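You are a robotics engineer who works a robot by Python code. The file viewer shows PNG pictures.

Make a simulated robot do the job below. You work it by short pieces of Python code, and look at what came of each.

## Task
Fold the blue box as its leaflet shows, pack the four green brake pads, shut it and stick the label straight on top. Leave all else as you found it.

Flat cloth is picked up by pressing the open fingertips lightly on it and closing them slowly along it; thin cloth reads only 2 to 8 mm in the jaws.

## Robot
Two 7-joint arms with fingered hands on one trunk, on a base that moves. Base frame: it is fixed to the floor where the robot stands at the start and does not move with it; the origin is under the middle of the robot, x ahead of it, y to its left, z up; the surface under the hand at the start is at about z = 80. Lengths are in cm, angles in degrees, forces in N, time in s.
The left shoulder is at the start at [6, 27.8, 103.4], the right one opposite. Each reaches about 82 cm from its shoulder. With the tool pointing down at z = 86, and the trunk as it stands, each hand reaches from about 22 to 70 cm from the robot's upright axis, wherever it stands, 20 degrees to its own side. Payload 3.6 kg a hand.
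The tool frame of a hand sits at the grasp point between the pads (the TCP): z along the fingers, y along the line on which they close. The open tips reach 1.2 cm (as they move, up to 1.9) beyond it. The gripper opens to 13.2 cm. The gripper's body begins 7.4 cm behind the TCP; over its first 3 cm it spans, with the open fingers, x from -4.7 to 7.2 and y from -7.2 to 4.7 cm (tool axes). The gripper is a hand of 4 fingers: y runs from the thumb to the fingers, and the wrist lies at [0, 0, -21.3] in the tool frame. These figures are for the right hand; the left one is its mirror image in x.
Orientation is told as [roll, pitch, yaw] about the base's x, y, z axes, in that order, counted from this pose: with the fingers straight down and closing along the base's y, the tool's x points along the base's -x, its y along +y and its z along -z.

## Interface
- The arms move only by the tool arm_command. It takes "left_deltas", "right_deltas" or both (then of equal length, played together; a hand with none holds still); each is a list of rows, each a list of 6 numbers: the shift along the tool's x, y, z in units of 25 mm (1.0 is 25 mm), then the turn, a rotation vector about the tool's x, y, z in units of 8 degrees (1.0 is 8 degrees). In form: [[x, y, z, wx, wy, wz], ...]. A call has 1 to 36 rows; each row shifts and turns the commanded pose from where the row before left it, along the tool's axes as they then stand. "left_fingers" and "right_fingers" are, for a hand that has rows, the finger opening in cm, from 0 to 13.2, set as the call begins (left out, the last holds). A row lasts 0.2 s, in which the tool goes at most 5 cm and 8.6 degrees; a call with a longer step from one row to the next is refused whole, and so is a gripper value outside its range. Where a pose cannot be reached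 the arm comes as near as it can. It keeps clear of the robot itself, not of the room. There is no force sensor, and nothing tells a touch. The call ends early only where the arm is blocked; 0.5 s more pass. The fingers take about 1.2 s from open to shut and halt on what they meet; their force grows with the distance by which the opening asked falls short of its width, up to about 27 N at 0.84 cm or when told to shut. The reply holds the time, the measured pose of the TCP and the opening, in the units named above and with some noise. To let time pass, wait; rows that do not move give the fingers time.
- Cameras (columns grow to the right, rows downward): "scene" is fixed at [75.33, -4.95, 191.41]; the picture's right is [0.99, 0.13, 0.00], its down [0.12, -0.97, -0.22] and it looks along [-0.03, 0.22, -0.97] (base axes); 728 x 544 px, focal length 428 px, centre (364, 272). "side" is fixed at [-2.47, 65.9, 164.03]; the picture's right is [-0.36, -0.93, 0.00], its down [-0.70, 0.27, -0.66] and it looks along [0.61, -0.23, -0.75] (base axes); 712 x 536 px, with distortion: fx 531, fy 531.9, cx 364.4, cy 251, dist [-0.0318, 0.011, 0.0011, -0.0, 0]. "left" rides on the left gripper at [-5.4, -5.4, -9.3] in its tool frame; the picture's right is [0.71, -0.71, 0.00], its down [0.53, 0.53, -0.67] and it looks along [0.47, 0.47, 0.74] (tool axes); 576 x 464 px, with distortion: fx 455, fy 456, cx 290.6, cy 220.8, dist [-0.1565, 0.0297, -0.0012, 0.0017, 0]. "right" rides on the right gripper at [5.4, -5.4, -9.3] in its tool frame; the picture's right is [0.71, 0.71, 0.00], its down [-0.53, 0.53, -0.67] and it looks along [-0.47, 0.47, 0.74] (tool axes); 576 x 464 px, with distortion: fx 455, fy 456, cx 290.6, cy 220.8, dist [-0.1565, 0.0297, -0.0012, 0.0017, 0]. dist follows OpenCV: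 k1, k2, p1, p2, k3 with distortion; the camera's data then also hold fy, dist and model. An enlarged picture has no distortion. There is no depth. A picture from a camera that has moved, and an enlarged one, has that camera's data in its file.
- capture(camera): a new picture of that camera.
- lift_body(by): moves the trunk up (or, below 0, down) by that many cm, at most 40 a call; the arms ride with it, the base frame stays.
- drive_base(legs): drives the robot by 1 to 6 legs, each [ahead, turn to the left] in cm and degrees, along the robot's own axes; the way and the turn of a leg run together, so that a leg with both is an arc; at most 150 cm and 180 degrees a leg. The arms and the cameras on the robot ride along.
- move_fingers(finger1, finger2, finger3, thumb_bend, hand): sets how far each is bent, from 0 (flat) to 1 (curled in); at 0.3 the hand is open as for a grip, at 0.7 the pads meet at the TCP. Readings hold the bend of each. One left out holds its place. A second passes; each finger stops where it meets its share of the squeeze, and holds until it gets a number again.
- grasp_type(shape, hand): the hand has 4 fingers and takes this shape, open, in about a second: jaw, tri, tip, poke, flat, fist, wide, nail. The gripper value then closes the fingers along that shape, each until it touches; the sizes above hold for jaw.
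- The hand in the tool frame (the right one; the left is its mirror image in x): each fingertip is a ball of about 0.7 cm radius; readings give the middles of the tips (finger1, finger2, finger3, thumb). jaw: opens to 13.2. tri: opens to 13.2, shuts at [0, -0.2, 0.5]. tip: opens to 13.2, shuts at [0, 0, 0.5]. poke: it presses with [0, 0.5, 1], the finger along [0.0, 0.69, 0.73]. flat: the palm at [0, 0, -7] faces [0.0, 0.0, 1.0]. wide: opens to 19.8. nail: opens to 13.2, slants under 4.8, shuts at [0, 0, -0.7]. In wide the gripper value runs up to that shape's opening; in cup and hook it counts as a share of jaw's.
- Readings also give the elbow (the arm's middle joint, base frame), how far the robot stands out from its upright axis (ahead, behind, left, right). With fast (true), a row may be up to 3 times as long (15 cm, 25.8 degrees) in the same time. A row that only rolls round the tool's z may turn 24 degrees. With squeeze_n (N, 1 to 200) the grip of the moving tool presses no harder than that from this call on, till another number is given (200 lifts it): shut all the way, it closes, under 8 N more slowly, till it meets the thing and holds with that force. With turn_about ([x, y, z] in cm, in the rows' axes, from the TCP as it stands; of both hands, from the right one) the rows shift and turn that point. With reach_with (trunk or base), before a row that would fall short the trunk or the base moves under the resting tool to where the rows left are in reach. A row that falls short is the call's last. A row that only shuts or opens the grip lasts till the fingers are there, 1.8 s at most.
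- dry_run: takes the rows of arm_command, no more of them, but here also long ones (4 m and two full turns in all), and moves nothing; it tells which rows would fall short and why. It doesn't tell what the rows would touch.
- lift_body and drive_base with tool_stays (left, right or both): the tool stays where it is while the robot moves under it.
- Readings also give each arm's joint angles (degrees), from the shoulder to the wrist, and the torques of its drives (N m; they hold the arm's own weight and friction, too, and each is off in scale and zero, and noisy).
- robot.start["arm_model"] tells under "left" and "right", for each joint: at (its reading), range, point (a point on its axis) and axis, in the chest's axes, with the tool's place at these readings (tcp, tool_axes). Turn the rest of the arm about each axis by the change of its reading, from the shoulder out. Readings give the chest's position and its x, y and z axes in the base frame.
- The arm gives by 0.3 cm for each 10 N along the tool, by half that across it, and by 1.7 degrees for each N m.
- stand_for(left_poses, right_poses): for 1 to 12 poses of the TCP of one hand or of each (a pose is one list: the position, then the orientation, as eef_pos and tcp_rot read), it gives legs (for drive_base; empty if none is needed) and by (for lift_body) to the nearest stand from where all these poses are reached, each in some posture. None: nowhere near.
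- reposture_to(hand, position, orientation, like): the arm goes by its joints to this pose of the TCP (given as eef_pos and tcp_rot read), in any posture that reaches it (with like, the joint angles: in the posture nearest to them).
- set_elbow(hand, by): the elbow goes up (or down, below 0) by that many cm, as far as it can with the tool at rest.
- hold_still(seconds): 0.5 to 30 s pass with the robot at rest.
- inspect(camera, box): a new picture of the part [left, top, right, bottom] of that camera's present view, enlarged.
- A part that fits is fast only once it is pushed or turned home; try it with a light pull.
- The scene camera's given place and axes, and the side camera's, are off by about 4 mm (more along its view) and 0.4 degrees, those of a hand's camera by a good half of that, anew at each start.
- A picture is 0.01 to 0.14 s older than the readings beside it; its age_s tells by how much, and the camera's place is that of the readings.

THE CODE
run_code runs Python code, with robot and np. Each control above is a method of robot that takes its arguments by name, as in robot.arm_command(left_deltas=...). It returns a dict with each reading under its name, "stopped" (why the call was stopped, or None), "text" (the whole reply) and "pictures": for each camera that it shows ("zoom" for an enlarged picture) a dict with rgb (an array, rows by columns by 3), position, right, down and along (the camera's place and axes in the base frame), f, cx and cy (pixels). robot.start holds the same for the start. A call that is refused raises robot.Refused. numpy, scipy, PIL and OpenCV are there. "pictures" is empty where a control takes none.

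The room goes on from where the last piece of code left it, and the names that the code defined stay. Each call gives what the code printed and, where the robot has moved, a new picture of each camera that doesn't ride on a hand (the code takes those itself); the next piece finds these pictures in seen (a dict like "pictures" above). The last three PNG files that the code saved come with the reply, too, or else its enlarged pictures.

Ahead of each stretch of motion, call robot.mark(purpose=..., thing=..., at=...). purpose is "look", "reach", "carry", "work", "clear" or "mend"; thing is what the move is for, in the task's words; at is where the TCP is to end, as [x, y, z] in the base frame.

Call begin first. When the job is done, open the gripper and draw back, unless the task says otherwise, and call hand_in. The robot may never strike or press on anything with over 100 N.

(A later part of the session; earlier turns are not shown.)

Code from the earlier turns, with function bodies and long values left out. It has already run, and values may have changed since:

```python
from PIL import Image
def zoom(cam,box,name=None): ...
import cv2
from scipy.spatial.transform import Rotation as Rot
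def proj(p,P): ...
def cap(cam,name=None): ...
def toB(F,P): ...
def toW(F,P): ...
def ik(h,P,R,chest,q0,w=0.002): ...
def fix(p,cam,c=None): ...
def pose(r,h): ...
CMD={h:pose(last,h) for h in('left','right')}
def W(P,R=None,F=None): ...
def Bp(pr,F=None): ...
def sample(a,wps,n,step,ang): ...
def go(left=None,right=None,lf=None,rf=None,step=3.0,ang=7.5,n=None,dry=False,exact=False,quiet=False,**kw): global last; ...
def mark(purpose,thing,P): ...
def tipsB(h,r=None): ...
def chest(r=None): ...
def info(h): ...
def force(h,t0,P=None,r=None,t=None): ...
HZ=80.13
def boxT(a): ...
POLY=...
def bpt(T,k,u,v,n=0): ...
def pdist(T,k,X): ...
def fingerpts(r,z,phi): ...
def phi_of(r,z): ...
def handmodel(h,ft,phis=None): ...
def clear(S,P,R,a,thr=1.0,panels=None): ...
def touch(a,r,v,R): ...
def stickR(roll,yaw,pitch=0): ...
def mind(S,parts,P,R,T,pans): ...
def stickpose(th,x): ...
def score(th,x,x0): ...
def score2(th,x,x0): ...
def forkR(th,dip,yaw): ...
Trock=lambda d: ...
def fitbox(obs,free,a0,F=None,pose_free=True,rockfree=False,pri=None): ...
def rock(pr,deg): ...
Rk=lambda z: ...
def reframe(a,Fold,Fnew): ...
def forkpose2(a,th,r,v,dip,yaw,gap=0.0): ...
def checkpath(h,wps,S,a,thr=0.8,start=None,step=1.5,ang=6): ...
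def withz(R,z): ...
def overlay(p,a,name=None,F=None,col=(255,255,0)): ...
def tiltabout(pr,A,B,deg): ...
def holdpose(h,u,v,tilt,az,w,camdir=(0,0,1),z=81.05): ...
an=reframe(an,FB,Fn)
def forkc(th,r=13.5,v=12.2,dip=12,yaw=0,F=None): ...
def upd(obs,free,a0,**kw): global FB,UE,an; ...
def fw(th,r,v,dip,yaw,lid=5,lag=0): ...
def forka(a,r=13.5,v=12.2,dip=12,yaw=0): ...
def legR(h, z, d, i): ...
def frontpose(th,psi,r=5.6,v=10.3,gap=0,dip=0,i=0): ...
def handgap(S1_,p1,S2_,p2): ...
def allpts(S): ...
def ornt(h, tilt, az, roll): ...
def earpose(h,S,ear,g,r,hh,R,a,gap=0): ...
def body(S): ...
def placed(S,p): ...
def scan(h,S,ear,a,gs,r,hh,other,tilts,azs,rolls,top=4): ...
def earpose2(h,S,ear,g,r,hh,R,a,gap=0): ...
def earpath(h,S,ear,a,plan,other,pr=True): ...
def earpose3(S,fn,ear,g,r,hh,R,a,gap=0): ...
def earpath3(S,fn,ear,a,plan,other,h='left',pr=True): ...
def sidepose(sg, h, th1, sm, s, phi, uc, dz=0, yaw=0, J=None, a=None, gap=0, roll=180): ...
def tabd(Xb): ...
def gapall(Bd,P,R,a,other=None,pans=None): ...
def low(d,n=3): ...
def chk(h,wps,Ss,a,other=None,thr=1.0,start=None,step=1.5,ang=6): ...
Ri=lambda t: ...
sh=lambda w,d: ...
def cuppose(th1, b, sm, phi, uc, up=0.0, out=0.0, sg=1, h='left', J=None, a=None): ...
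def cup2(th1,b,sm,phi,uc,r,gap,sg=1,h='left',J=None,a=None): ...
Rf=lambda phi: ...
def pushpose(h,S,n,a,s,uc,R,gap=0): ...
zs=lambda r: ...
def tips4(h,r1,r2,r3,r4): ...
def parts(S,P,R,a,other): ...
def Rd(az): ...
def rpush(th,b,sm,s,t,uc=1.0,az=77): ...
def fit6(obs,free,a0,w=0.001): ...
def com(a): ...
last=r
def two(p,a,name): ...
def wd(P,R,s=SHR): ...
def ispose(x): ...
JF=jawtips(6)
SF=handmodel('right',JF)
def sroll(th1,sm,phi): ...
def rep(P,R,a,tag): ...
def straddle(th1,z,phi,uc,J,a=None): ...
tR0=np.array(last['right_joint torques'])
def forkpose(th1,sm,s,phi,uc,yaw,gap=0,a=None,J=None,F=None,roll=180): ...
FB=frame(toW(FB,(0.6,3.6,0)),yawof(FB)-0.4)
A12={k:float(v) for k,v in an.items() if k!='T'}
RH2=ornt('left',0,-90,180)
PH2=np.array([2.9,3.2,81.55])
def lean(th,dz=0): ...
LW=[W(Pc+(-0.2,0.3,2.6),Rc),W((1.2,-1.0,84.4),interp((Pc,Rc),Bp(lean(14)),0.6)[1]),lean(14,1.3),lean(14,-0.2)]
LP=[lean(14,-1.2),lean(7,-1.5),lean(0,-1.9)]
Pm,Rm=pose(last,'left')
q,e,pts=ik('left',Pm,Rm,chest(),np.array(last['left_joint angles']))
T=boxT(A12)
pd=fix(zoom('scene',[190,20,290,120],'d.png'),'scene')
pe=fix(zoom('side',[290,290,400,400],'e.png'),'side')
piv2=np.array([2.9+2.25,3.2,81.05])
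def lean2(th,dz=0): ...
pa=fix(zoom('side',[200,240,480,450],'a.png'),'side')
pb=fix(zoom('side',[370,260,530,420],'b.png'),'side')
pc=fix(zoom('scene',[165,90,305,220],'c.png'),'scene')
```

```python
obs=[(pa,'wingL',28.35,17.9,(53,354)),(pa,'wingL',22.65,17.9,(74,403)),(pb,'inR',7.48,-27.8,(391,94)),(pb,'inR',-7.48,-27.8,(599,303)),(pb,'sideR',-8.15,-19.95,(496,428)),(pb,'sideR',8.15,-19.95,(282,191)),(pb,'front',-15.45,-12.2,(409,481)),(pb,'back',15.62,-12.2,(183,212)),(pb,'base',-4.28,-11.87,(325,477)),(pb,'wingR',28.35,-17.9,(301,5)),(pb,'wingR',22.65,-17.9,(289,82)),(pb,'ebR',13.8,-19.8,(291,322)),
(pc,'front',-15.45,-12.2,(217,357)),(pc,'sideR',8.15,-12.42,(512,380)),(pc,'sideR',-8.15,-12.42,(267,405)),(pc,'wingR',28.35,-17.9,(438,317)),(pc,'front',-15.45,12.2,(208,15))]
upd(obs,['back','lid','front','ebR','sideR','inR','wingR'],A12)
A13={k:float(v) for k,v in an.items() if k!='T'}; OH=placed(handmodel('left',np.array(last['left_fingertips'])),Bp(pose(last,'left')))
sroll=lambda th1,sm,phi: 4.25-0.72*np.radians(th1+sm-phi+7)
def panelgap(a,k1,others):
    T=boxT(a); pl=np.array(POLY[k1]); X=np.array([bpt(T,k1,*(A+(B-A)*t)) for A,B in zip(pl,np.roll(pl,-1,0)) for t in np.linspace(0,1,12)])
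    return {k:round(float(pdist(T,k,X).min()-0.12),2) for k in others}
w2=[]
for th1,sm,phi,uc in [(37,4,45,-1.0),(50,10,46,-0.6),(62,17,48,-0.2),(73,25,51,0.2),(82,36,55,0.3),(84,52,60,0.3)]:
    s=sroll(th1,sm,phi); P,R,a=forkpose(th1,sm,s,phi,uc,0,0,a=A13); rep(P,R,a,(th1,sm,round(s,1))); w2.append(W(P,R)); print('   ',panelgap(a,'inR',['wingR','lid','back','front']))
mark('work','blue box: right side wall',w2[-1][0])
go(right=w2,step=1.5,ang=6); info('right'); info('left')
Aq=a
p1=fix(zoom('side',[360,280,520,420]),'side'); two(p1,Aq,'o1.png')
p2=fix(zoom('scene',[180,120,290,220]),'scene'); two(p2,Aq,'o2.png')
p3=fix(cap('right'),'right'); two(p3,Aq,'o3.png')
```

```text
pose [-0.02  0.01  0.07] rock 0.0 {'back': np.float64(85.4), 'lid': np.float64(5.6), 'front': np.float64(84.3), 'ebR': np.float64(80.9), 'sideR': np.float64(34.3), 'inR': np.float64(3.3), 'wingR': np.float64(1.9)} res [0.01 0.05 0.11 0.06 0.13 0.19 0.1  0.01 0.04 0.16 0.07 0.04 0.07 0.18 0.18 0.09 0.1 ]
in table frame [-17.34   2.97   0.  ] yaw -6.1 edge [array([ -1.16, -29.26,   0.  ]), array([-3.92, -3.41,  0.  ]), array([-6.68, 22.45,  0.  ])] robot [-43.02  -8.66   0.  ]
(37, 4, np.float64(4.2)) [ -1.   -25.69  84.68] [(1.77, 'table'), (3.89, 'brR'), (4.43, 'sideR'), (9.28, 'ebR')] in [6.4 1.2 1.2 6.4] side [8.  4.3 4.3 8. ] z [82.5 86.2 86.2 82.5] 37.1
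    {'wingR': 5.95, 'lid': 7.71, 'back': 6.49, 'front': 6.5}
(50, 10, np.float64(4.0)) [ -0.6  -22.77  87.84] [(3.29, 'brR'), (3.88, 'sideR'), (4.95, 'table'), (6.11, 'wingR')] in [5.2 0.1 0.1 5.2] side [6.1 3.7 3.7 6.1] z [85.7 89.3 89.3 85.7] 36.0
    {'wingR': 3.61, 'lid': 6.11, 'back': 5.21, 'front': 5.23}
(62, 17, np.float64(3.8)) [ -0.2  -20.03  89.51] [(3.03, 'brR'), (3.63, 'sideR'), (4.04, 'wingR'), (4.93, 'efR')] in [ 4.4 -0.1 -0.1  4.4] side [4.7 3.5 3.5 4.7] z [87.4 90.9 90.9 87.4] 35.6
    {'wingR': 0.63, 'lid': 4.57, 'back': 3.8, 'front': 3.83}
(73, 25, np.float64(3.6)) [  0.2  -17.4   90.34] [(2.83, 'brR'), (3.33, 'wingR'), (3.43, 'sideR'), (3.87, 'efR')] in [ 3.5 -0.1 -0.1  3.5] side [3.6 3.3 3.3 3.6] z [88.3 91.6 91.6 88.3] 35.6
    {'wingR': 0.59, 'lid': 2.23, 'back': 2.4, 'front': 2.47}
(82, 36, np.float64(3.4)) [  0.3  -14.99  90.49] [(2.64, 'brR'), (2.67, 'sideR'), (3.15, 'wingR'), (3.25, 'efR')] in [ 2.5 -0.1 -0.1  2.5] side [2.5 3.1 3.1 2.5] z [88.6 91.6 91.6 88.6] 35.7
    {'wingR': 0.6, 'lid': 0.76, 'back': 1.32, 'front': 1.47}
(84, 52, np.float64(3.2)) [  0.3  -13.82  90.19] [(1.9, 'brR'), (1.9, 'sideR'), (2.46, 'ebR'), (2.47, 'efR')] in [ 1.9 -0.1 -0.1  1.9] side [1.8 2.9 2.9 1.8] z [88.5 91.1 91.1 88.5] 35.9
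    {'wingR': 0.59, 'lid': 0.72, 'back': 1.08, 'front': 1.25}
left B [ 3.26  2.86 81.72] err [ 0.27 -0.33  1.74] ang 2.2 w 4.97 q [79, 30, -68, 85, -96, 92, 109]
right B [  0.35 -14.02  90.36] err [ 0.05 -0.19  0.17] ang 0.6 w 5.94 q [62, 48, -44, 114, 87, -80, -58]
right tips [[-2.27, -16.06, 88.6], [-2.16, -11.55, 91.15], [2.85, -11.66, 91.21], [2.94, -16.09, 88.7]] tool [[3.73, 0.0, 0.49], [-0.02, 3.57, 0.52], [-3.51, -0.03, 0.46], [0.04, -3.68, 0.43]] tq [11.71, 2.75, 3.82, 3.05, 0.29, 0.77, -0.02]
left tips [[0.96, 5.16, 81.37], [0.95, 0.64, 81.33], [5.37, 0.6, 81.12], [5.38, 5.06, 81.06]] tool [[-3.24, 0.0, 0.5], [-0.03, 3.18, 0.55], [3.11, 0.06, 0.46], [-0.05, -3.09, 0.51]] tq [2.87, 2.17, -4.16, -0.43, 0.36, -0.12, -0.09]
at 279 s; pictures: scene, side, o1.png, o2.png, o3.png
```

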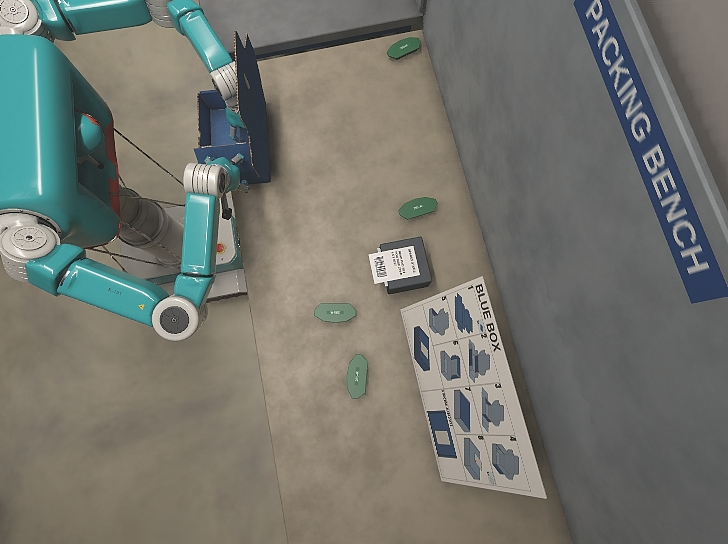

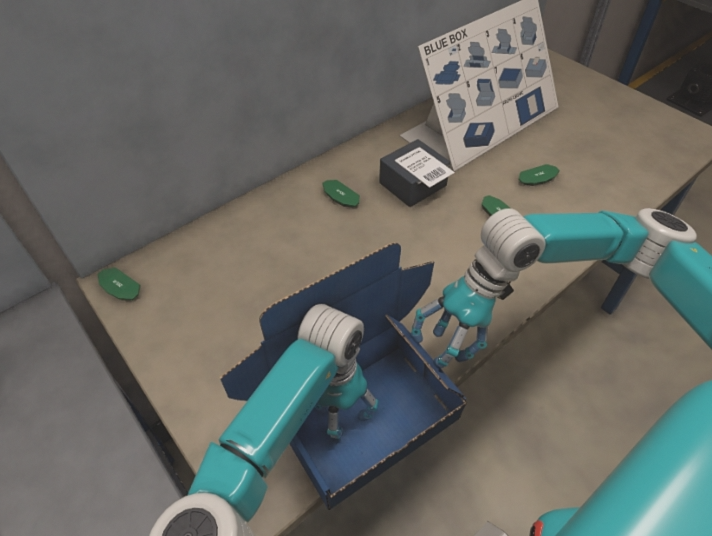

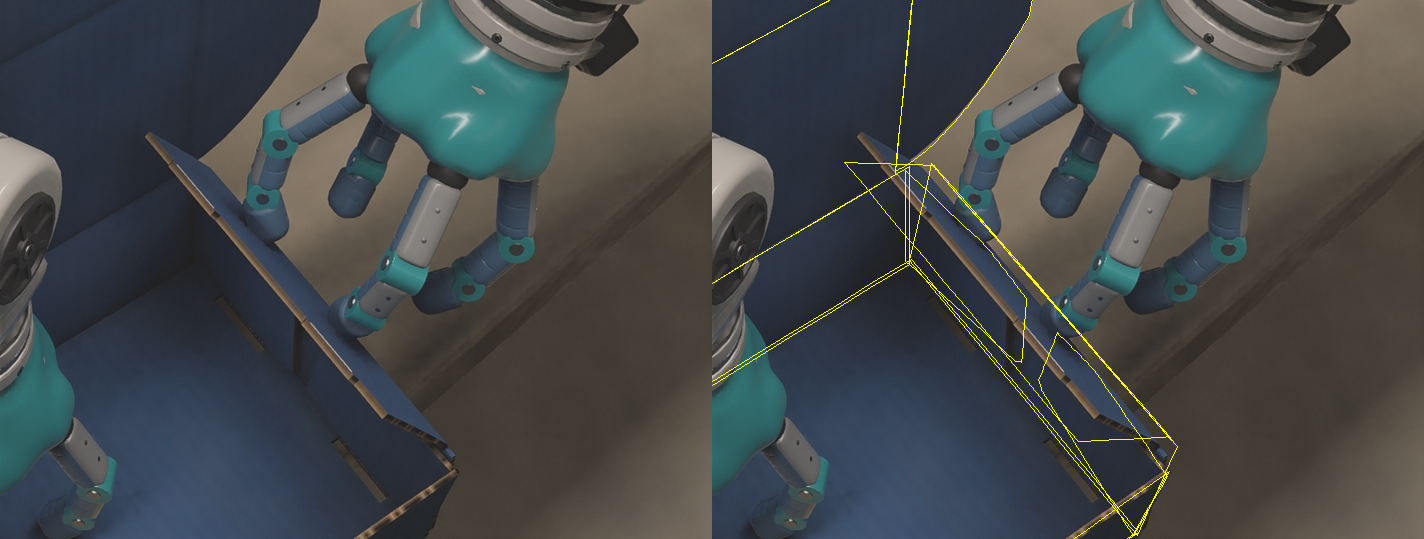

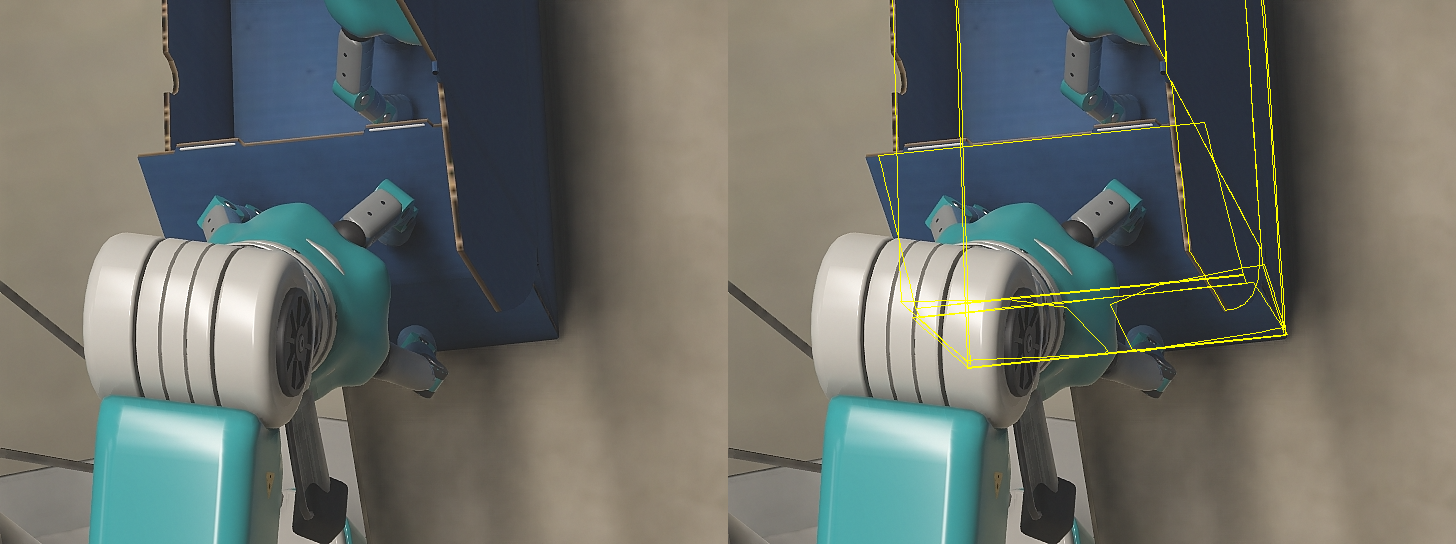

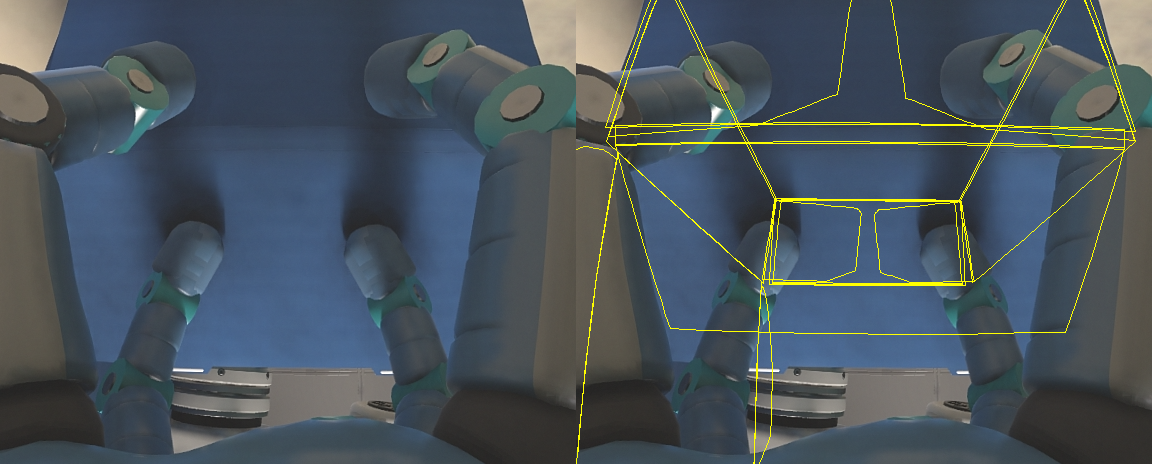

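```python
p4=fix(zoom('side',[430,360,490,420],'a.png'),'side')
obs=[(p1,'inR',7.48,-27.8,(148,134)),(p1,'inR',-7.48,-27.8,(385,416)),(p1,'sideR',-8.15,-19.95,(454,456)),(p1,'front',-15.45,-12.2,(455,474)),(p1,'base',-4.28,-11.87,(359,470)),(p1,'base',4.28,-11.87,(240,324)),(p2,'inR',-7.48,-27.8,(139,156)),(p2,'sideR',8.15,-12.42,(557,337))]
Fn,a,x=fitbox(obs,['sideR','inR','front'],dict(A13,sideR=88,inR=40,efR=89,ebR=89))
T=boxT(a); tp=tipsB('right'); Ti=np.linalg.inv(T['inR']); print((tp@Ti[:3,:3].T+Ti[:3,3])-(0,-20.55,HZ))
```

```text
pose [ 0.09 -0.02 -0.61] rock 0.0 {'sideR': np.float64(88.8), 'inR': np.float64(33.0), 'front': np.float64(84.3)} res [0.12 0.03 0.06 0.05 0.02 0.05 0.06 0.08]
[[-2.19  1.62 -3.29]
 [-2.13 -2.93 -0.81]
 [ 2.88 -2.95 -0.88]
 [ 3.02  1.51 -3.32]]
at 279 s; pictures: a.png
```

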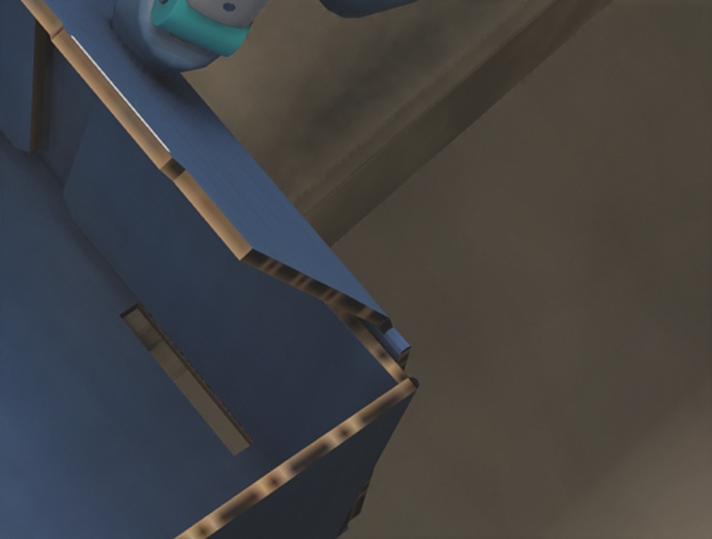

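```python
sroll=lambda th1,sm,phi: 2.85-0.72*np.radians(th1+sm-phi-62)
w3=[]
for th1,sm,phi,uc in [(86,50,62,0.3),(84.5,68,65,0.2),(84,86,69,0.1),(84,103,73,0),(85,118,76,0)]:
    s=sroll(th1,sm,phi); P,R,a=forkpose(th1,sm,s,phi,uc,0,0,a=A13); rep(P,R,a,(th1,sm,round(s,1))); w3.append(W(P,R)); print('   ',panelgap(a,'inR',['wingR','lid','back','front','efR','ebR']),round(float((pdist(boxT(a),'inR',OH[:,:3])-OH[:,3]).min()),1))
print(Bp(CMD['right'])[0])
mark('work','blue box: right inner wall',w3[-1][0])
go(right=w3,step=0.8,ang=4); info('right'); info('left')
Aq=a
p1=fix(zoom('side',[370,310,500,430]),'side'); two(p1,Aq,'o1.png')
p2=fix(zoom('scene',[180,120,290,220]),'scene'); two(p2,Aq,'o2.png')
p3=fix(cap('right'),'right'); two(p3,Aq,'o3.png')
```

```text
(86, 50, np.float64(2.7)) [  0.3  -13.95  89.94] [(2.0, 'brR'), (2.28, 'sideR'), (2.72, 'ebR'), (2.77, 'efR')] in [ 2.3 -0.1 -0.1  2.3] side [2.1 2.5 2.5 2.1] z [88.3 90.7 90.7 88.3] 36.0
    {'wingR': 0.6, 'lid': 0.71, 'back': 0.95, 'front': 1.13, 'efR': 0.52, 'ebR': 0.6} 5.5
(84.5, 68, np.float64(2.5)) [  0.2  -13.6   89.47] [(1.77, 'brR'), (1.77, 'sideR'), (2.24, 'efR'), (2.27, 'ebR')] in [ 1.9 -0.1 -0.1  1.9] side [1.6 2.3 2.3 1.6] z [87.9 90.1 90.1 87.9] 36.1
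    {'wingR': 0.6, 'lid': 0.72, 'back': 0.98, 'front': 1.16, 'efR': 0.47, 'ebR': 0.55} 4.2
(84, 86, np.float64(2.4)) [  0.1  -13.29  88.93] [(1.48, 'brR'), (1.48, 'sideR'), (1.9, 'efR'), (1.93, 'ebR')] in [ 1.8 -0.1 -0.1  1.8] side [1.4 2.1 2.1 1.4] z [87.5 89.4 89.4 87.5] 36.3
    {'wingR': 0.6, 'lid': 0.71, 'back': 0.85, 'front': 1.05, 'efR': 0.4, 'ebR': 0.49} 3.5
(84, 103, np.float64(2.2)) [  0.   -13.12  88.38] [(1.45, 'sideR'), (1.46, 'brR'), (1.79, 'efR'), (1.81, 'ebR')] in [ 1.9 -0.1 -0.1  1.9] side [1.3 1.9 1.9 1.3] z [87.1 88.7 88.7 87.1] 36.6
    {'wingR': 0.61, 'lid': 0.71, 'back': 0.74, 'front': 0.92, 'efR': 0.34, 'ebR': 0.37} 4.0
(85, 118, np.float64(2.0)) [  0.   -13.01  87.87] [(1.35, 'brR'), (1.56, 'sideR'), (1.61, 'efR'), (1.62, 'ebR')] in [ 2.1 -0.1 -0.1  2.1] side [1.4 1.8 1.8 1.4] z [86.8 88.  88.  86.8] 37.0
    {'wingR': 0.61, 'lid': 0.73, 'back': 0.69, 'front': 0.83, 'efR': 0.2, 'ebR': 0.2} 4.0
[  0.3  -13.82  90.19]
left B [ 3.26  2.86 81.71] err [ 0.27 -0.33  1.73] ang 2.1 w 5.02 q [79, 30, -68, 85, -96, 92, 109]
right B [  0.14 -13.11  88.26] err [ 0.14 -0.1   0.39] ang 0.7 w 6.05 q [71, 41, -53, 109, 83, -90, -52]
right tips [[-2.5, -15.53, 87.11], [-2.48, -10.48, 88.46], [2.87, -10.4, 88.49], [2.71, -15.56, 87.18]] tool [[3.73, 0.0, 0.49], [0.03, 3.69, 0.47], [-3.82, -0.02, 0.47], [0.04, -3.68, 0.43]] tq [8.79, 3.41, 1.87, 2.91, 0.32, -0.56, -0.1]
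left tips [[0.95, 5.16, 81.36], [0.95, 0.64, 81.32], [5.37, 0.61, 81.11], [5.38, 5.07, 81.05]] tool [[-3.24, 0.0, 0.5], [-0.03, 3.18, 0.55], [3.11, 0.06, 0.46], [-0.05, -3.09, 0.51]] tq [3.01, 2.23, -4.43, -0.28, 0.38, 0.04, 0.02]
at 280 s; pictures: scene, side, o1.png, o2.png, o3.png
```

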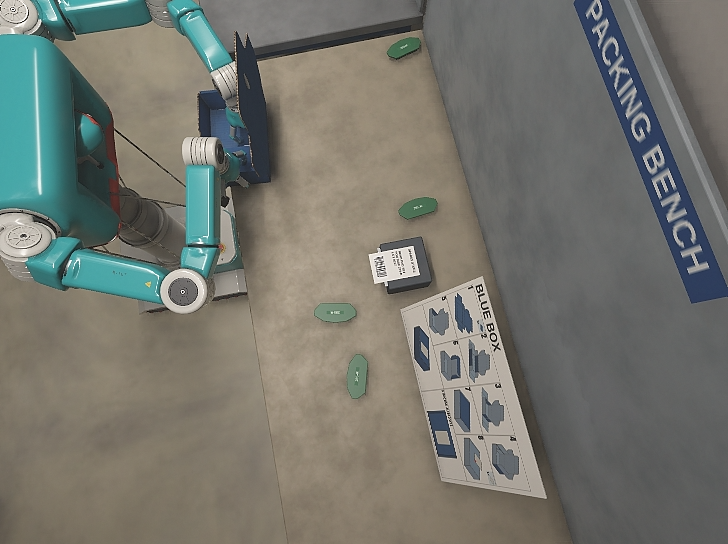

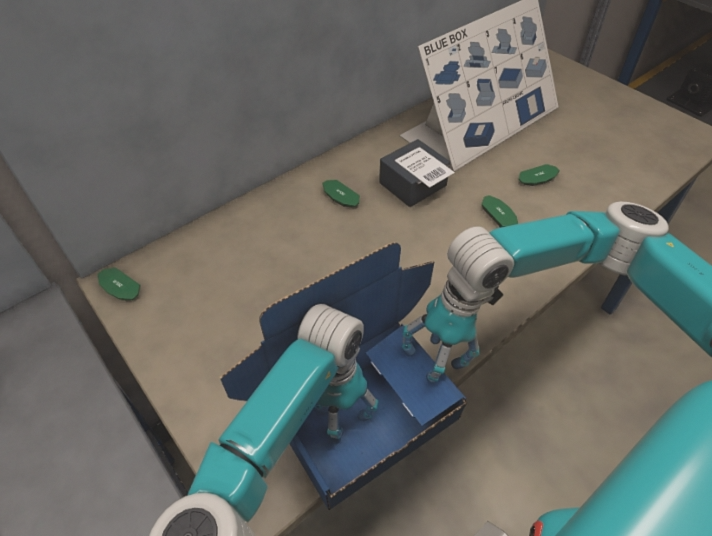

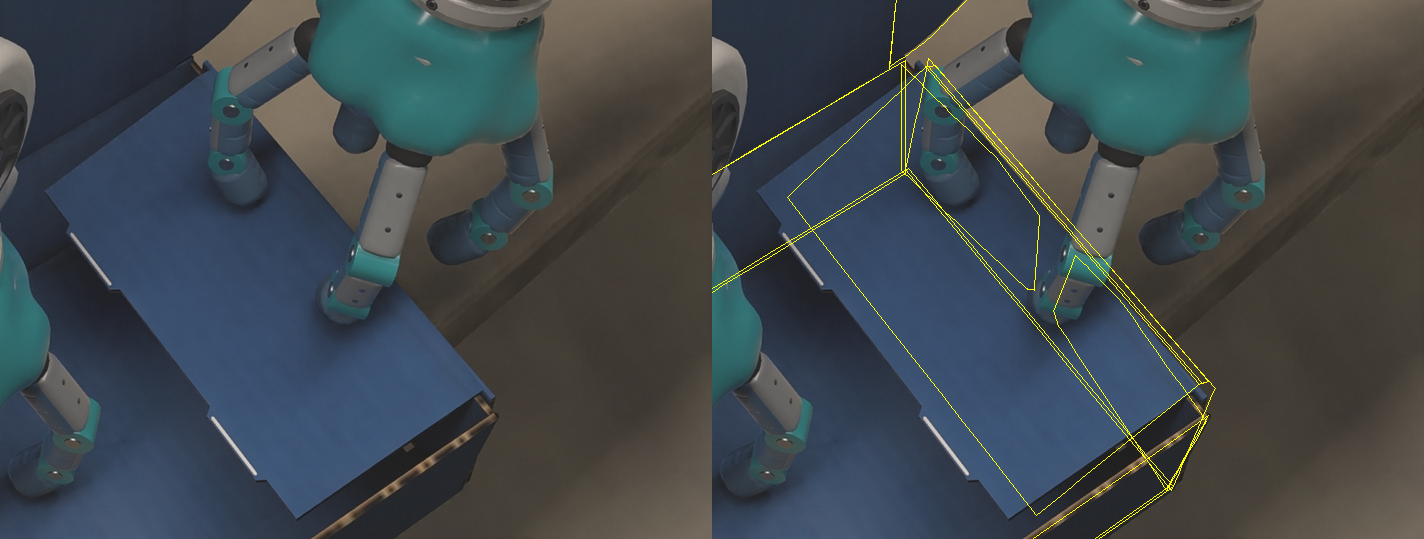

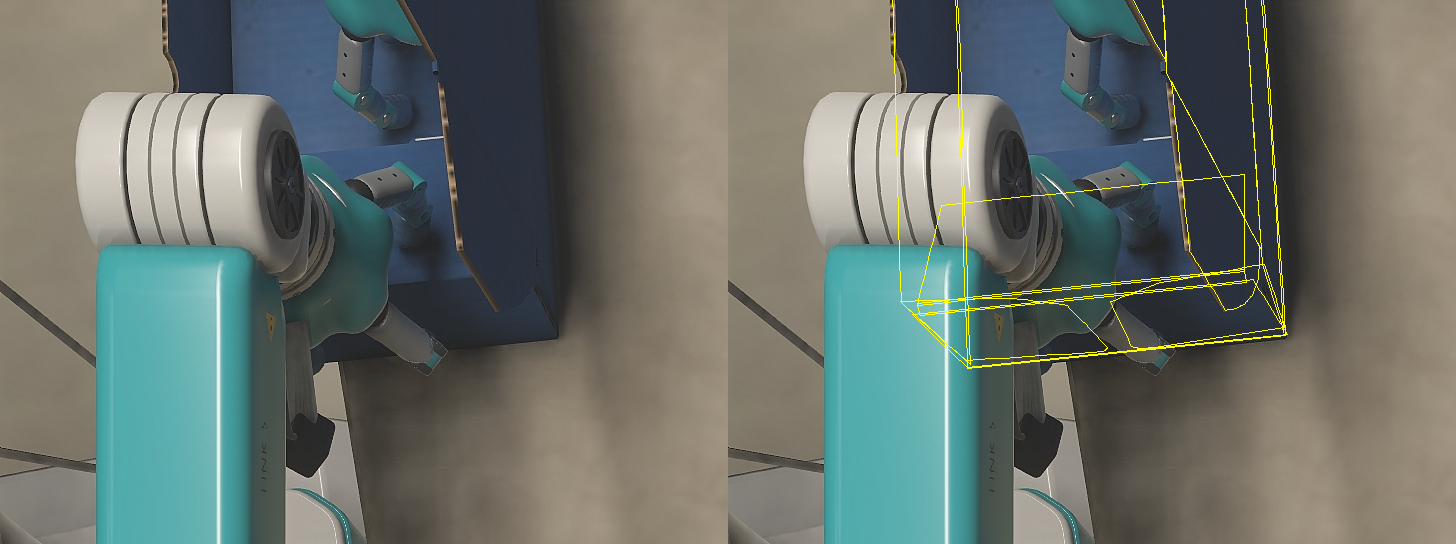

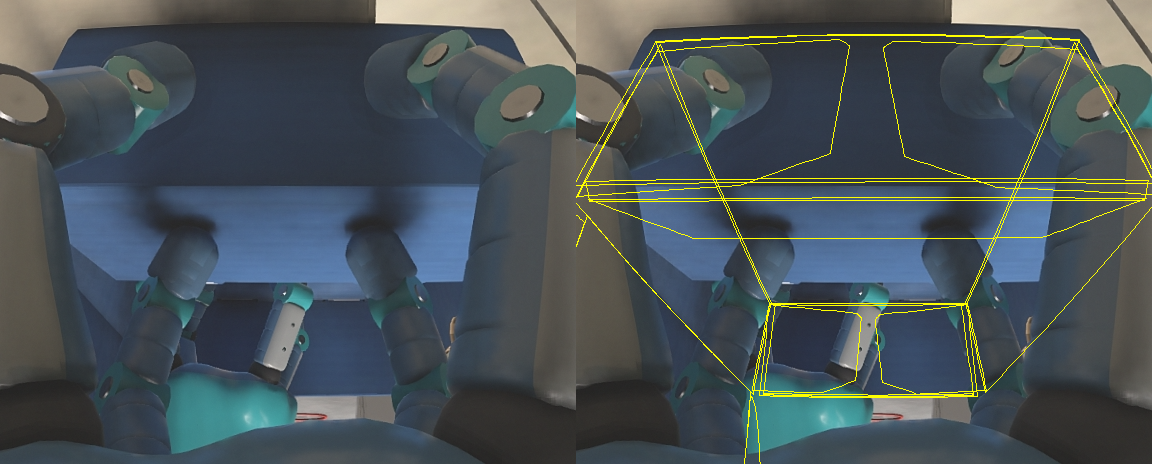

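```python
p4=fix(zoom('side',[435,370,485,420],'a.png'),'side')
p5=fix(zoom('side',[385,305,430,345],'b.png'),'side')
obs=[(p1,'inR',7.48,-27.8,(47,189)),(p1,'inR',-7.48,-27.8,(297,518)),(p1,'sideR',-8.15,-19.95,(490,397)),(p1,'sideR',8.15,-19.95,(208,64)),(p1,'front',-15.45,-12.2,(494,416)),(p2,'sideR',8.15,-12.42,(557,337)),(p2,'wingR',28.35,-17.9,(461,250))]
Fn,a,x=fitbox(obs,['sideR','inR','front'],dict(A13,sideR=88,inR=100,efR=89,ebR=89))
T=boxT(a); tp=tipsB('right'); Ti=np.linalg.inv(T['inR']); print((tp@Ti[:3,:3].T+Ti[:3,3])-(0,-20.55,HZ))
Fn,a,x=fitbox(obs,['sideR','inR','front'],dict(A13,sideR=88,inR=100,efR=89,ebR=89),pose_free=False)
```

```text
pose [ 0.1  -0.   -0.55] rock -0.0 {'sideR': np.float64(90.1), 'inR': np.float64(101.2), 'front': np.float64(84.6)} res [0.16 0.15 0.14 0.15 0.01 0.11 0.12]
[[-2.45  3.36  1.62]
 [-2.48 -1.33 -0.69]
 [ 2.87 -1.45 -0.75]
 [ 2.76  3.35  1.54]]
pose [-0. -0. -0.] rock 0.0 {'sideR': np.float64(90.1), 'inR': np.float64(100.4), 'front': np.float64(84.6)} res [0.12 0.22 0.08 0.23 0.07 0.18 0.03]
at 280 s; pictures: a.png, b.png
```

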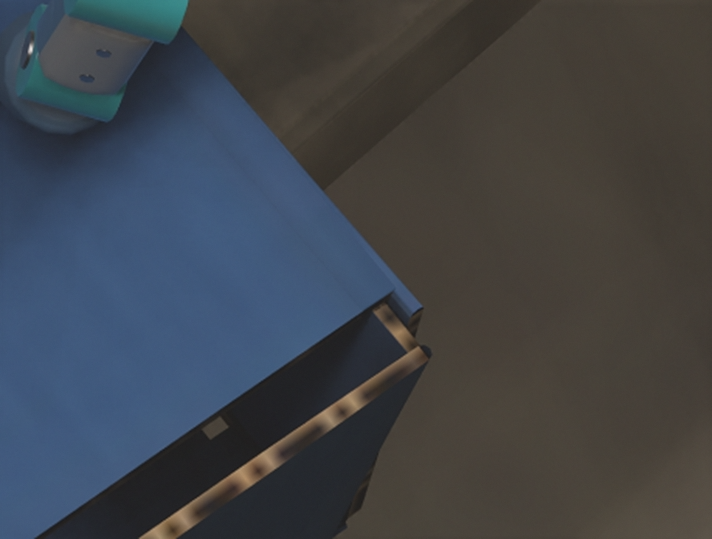

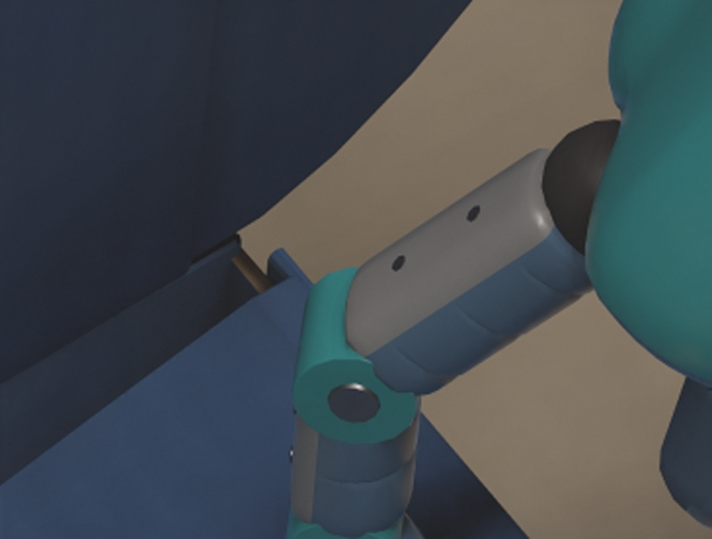

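```python
p6=fix(cap('left'),'left'); Aq=dict(A13,sideR=90,brR=88,inR=101,efR=90,ebR=90); two(p6,Aq,'a.png')
p7=fix(zoom('left',[130,300,450,464]),'left'); im=np.clip(p7['rgb'].astype(float)*2.2,0,255).astype(np.uint8); p7b=dict(p7,rgb=im); two(p7b,Aq,'b.png')
```

```text
at 280 s; pictures: a.png, b.png
```

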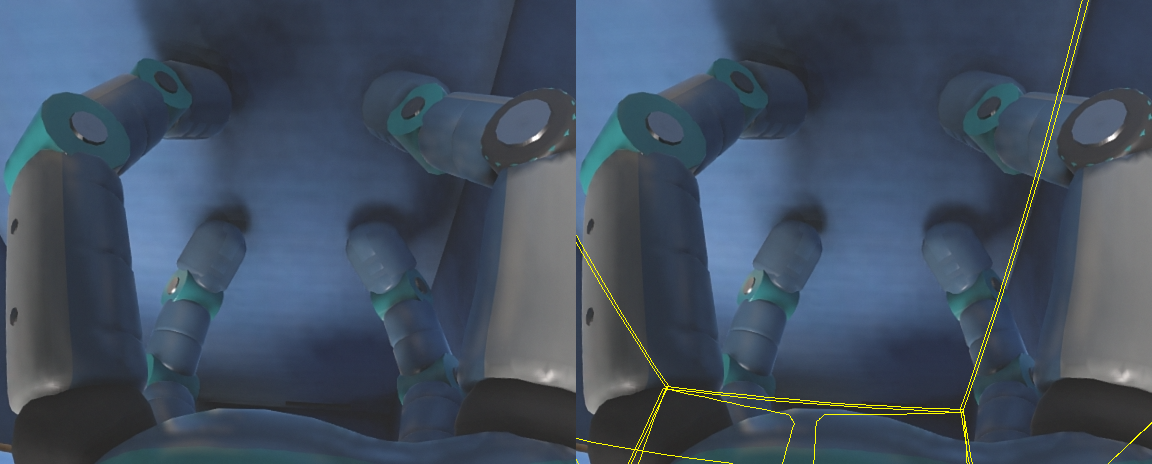

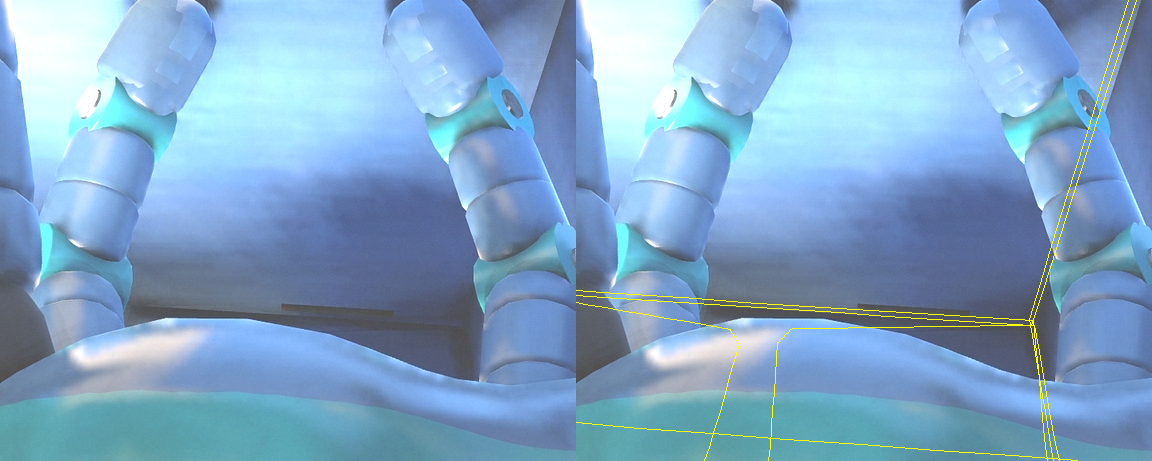

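```python
ims=[fix(zoom('left',[180,360,420,440]),'left') for _ in range(4)]
m=np.mean([p['rgb'].astype(float) for p in ims],0); g=np.clip((m-12)*5,0,255).astype(np.uint8); p8=dict(ims[0],rgb=g)
Image.fromarray(cv2.resize(np.vstack([g,overlay(p8,Aq),overlay(p8,dict(Aq,efR=98,ebR=98))]),None,fx=2,fy=2)).save('a.png')
ims=[fix(zoom('side',[440,380,480,420]),'side') for _ in range(4)]
m=np.mean([p['rgb'].astype(float) for p in ims],0); g=np.clip((m-10)*4,0,255).astype(np.uint8); p9=dict(ims[0],rgb=g); two(p9,Aq,'b.png')
```

```text
at 280 s; pictures: b.png
```

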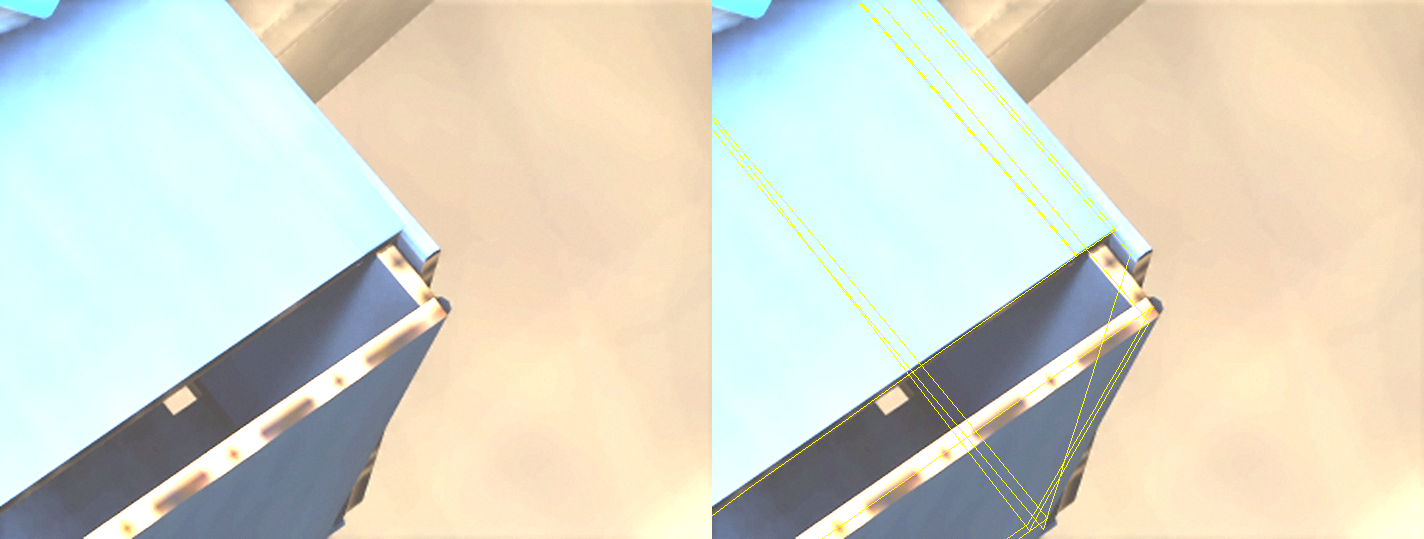

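```python
def leadpose(v,z,phi,uc=0.0,J=None):
    J=JF if J is None else J; R=ornt('right',90-phi,90,180); Wd=J@R.T; ld=Wd[np.argsort(Wd[:,1])[2:]].mean(0); P=np.array([uc,v,z])-ld; P[0]=uc; return P,R
print(Bp(CMD['right'])[0], leadpose(-10.44,88.47,76)[0])
w4=[]
for v,z,phi in [(-10.25,87.6,77),(-9.8,87.05,78),(-9.15,86.25,79),(-8.55,85.3,80)]:
    P,R=leadpose(v,z,phi,-0.2); w4.append(W(P,R)); print(P,(JF@R.T+P).round(1).tolist(),low(gapall(allpts(SF),P,R,dict(Aq,inR=140),OH,['lid','tuck','wingR','back','front']),3))
mark('work','blue box: right inner wall',w4[-1][0])
go(right=w4,step=0.5,ang=3); info('right'); print(force('right',tR0))
Aq=dict(Aq,inR=137)
p1=fix(zoom('side',[370,310,500,430]),'side'); two(p1,Aq,'o1.png')
p4=fix(zoom('side',[435,370,485,420]),'side'); two(p4,Aq,'o2.png')
p3=fix(cap('right'),'right'); two(p3,Aq,'o3.png')
```

```text
[ -0.   -13.01  87.87] [  0.   -13.09  88.33]
[ -0.2 -12.9  87.5] [[-2.8, -15.3, 86.4], [-2.8, -10.2, 87.6], [2.4, -10.2, 87.6], [2.4, -15.3, 86.4]] [(3.41, 'wingR'), (3.97, 'lid'), (4.95, 'front')]
[ -0.2  -12.45  87.  ] [[-2.8, -14.9, 86.0], [-2.8, -9.8, 87.0], [2.4, -9.8, 87.0], [2.4, -14.9, 86.0]] [(3.44, 'wingR'), (3.98, 'lid'), (4.51, 'tuck')]
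[ -0.2  -11.8   86.24] [[-2.8, -14.3, 85.3], [-2.8, -9.2, 86.2], [2.4, -9.2, 86.2], [2.4, -14.3, 85.3]] [(3.48, 'wingR'), (3.86, 'lid'), (3.97, 'tuck')]
[ -0.2  -11.2   85.34] [[-2.8, -13.7, 84.4], [-2.8, -8.6, 85.3], [2.4, -8.6, 85.3], [2.4, -13.7, 84.4]] [(3.52, 'wingR'), (3.54, 'tuck'), (3.68, 'table')]
left B [ 3.27  2.85 81.72] err [ 0.28 -0.34  1.74] ang 2.1 w 5.02 q [79, 30, -68, 85, -96, 92, 109]
right B [ -0.03 -11.09  85.73] err [0.17 0.11 0.39] ang 0.7 w 6.0 q [72, 36, -58, 106, 79, -91, -50]
right tips [[-2.64, -13.61, 84.75], [-2.79, -8.31, 85.7], [2.61, -8.41, 85.58], [2.57, -13.59, 84.86]] tool [[3.73, 0.0, 0.49], [0.0, 3.89, 0.5], [-3.71, -0.04, 0.65], [0.04, -3.68, 0.43]] tq [10.58, 3.7, 2.61, 2.29, -0.04, -0.28, 0.05]
[ 3.35 -1.86  8.95]
at 282 s; pictures: scene, side, o1.png, o2.png, o3.png
```

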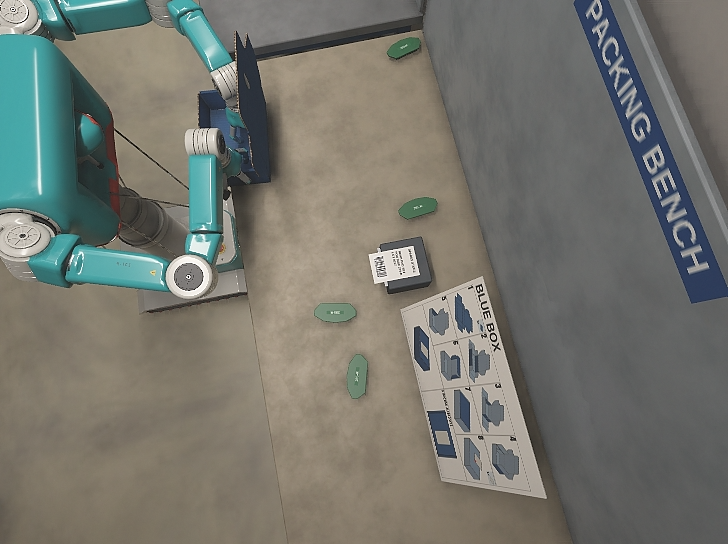

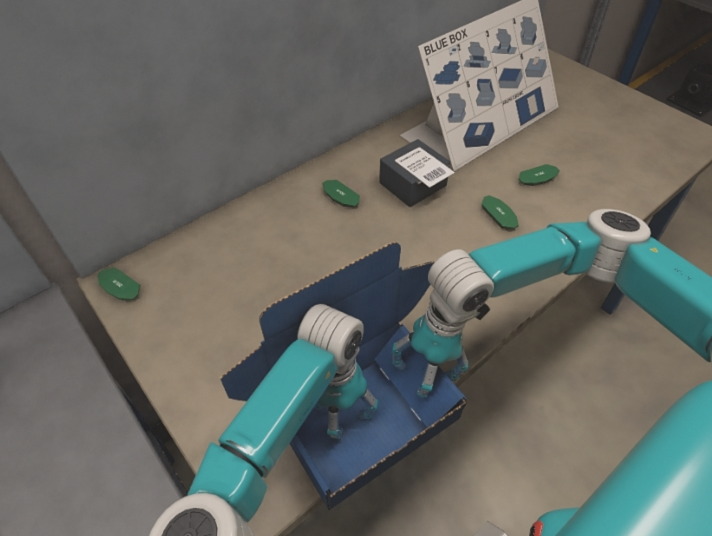

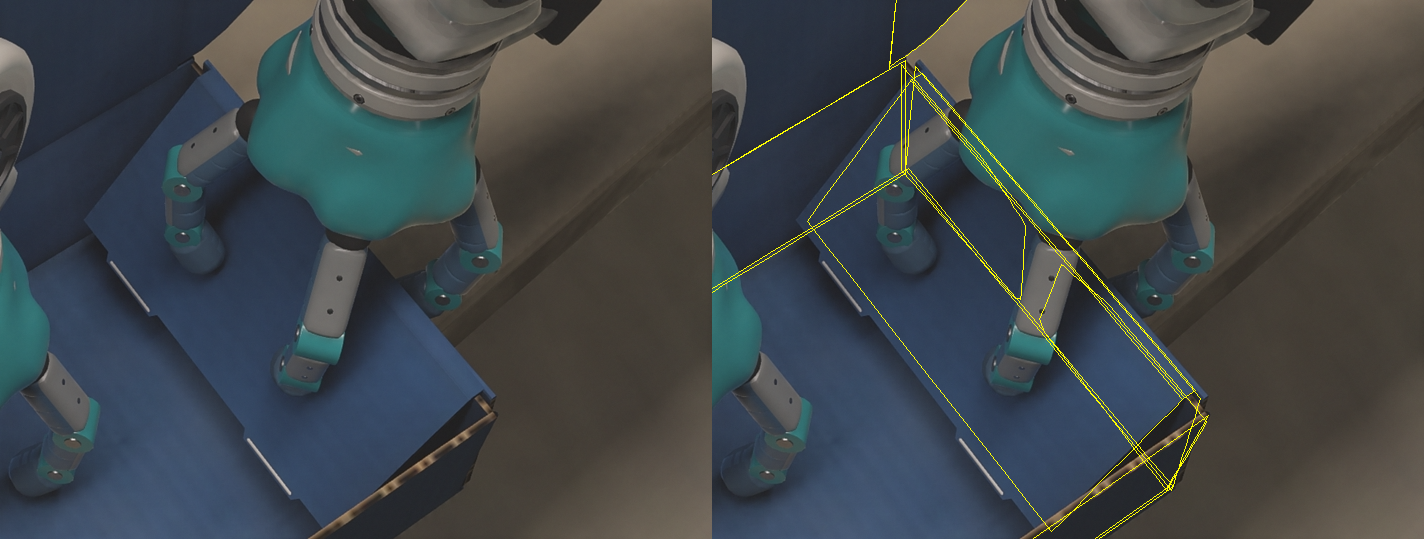

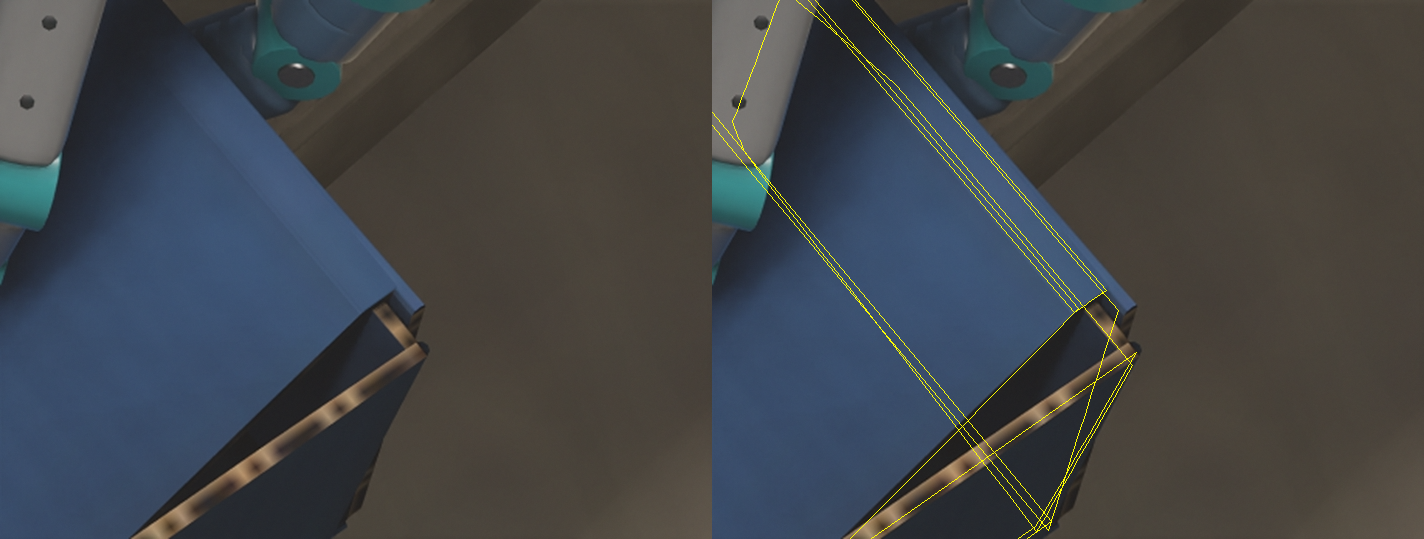

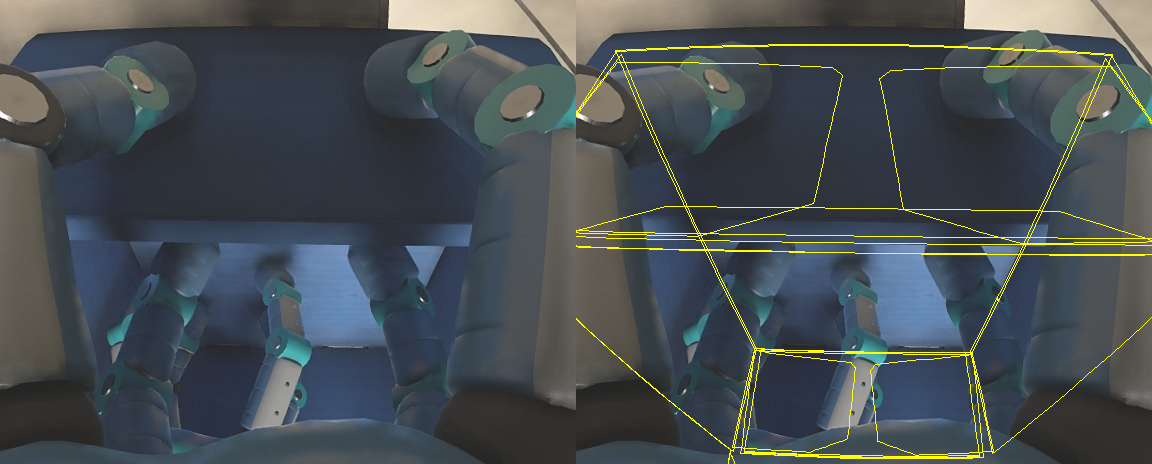

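```python
Rv=ornt('right',2,90,180)
w5=[W((-0.2,-12.1,84.5),Rv)]
mark('work','blue box: right inner wall, tabs into slots',toW(FB,(-0.2,-12.1,83.0)))
s1=sample(CMD['right'],w5,6,3,7.5); s2=sample(w5[0],[W((-0.2,-12.1,84.2),Rv)],3,3,7.5); s3=sample(s2[-1],[W((-0.2,-12.1,82.8),Rv)],4,3,7.5)
r=go(right=list(s1)+list(s2)+list(s3),exact=True,rf=0); info('right'); print(force('right',tR0)); print(r['text'][:200])
Aq=dict(Aq,inR=180,brR=90)
p1=fix(zoom('side',[370,310,500,430]),'side'); two(p1,Aq,'o1.png')
p4=fix(zoom('side',[435,370,485,420]),'side'); two(p4,Aq,'o2.png')
p3=fix(cap('left'),'left'); two(p3,Aq,'o3.png')
```

```text
left B [ 3.24  2.87 81.73] err [ 0.25 -0.31  1.75] ang 2.1 w 4.91 q [79, 30, -68, 85, -96, 92, 109]
right B [  0.08 -12.56  84.  ] err [ 0.28 -0.46  1.2 ] ang 0.7 w 2.28 q [74, 34, -62, 103, 79, -96, -50]
right tips [[-0.43, -13.1, 83.93], [-1.24, -11.24, 83.98], [1.37, -11.29, 84.05], [0.44, -12.93, 83.87]] tool [[0.74, -0.01, 0.05], [-0.02, 1.87, 0.05], [-1.82, -0.03, -0.01], [0.01, -0.52, 0.12]] tq [5.3, -1.5, -1.18, 1.75, -0.2, 2.59, 0.09]
[ 5.53 13.14 -9.62]
time: 285.1
left_eef_pos: [33.86, 55.99, 81.73]
left_tcp_rot: [2.8, -2.7, 148.2]
left_gripper_width: 4.91
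left_shape: jaw
left_bend: [0.54, 0.55, 0.55, 0.55]
left_fingertips: [[-3.24, 0.0, 0.5], [-0.0
at 285 s; pictures: scene, side, o1.png, o2.png, o3.png
```

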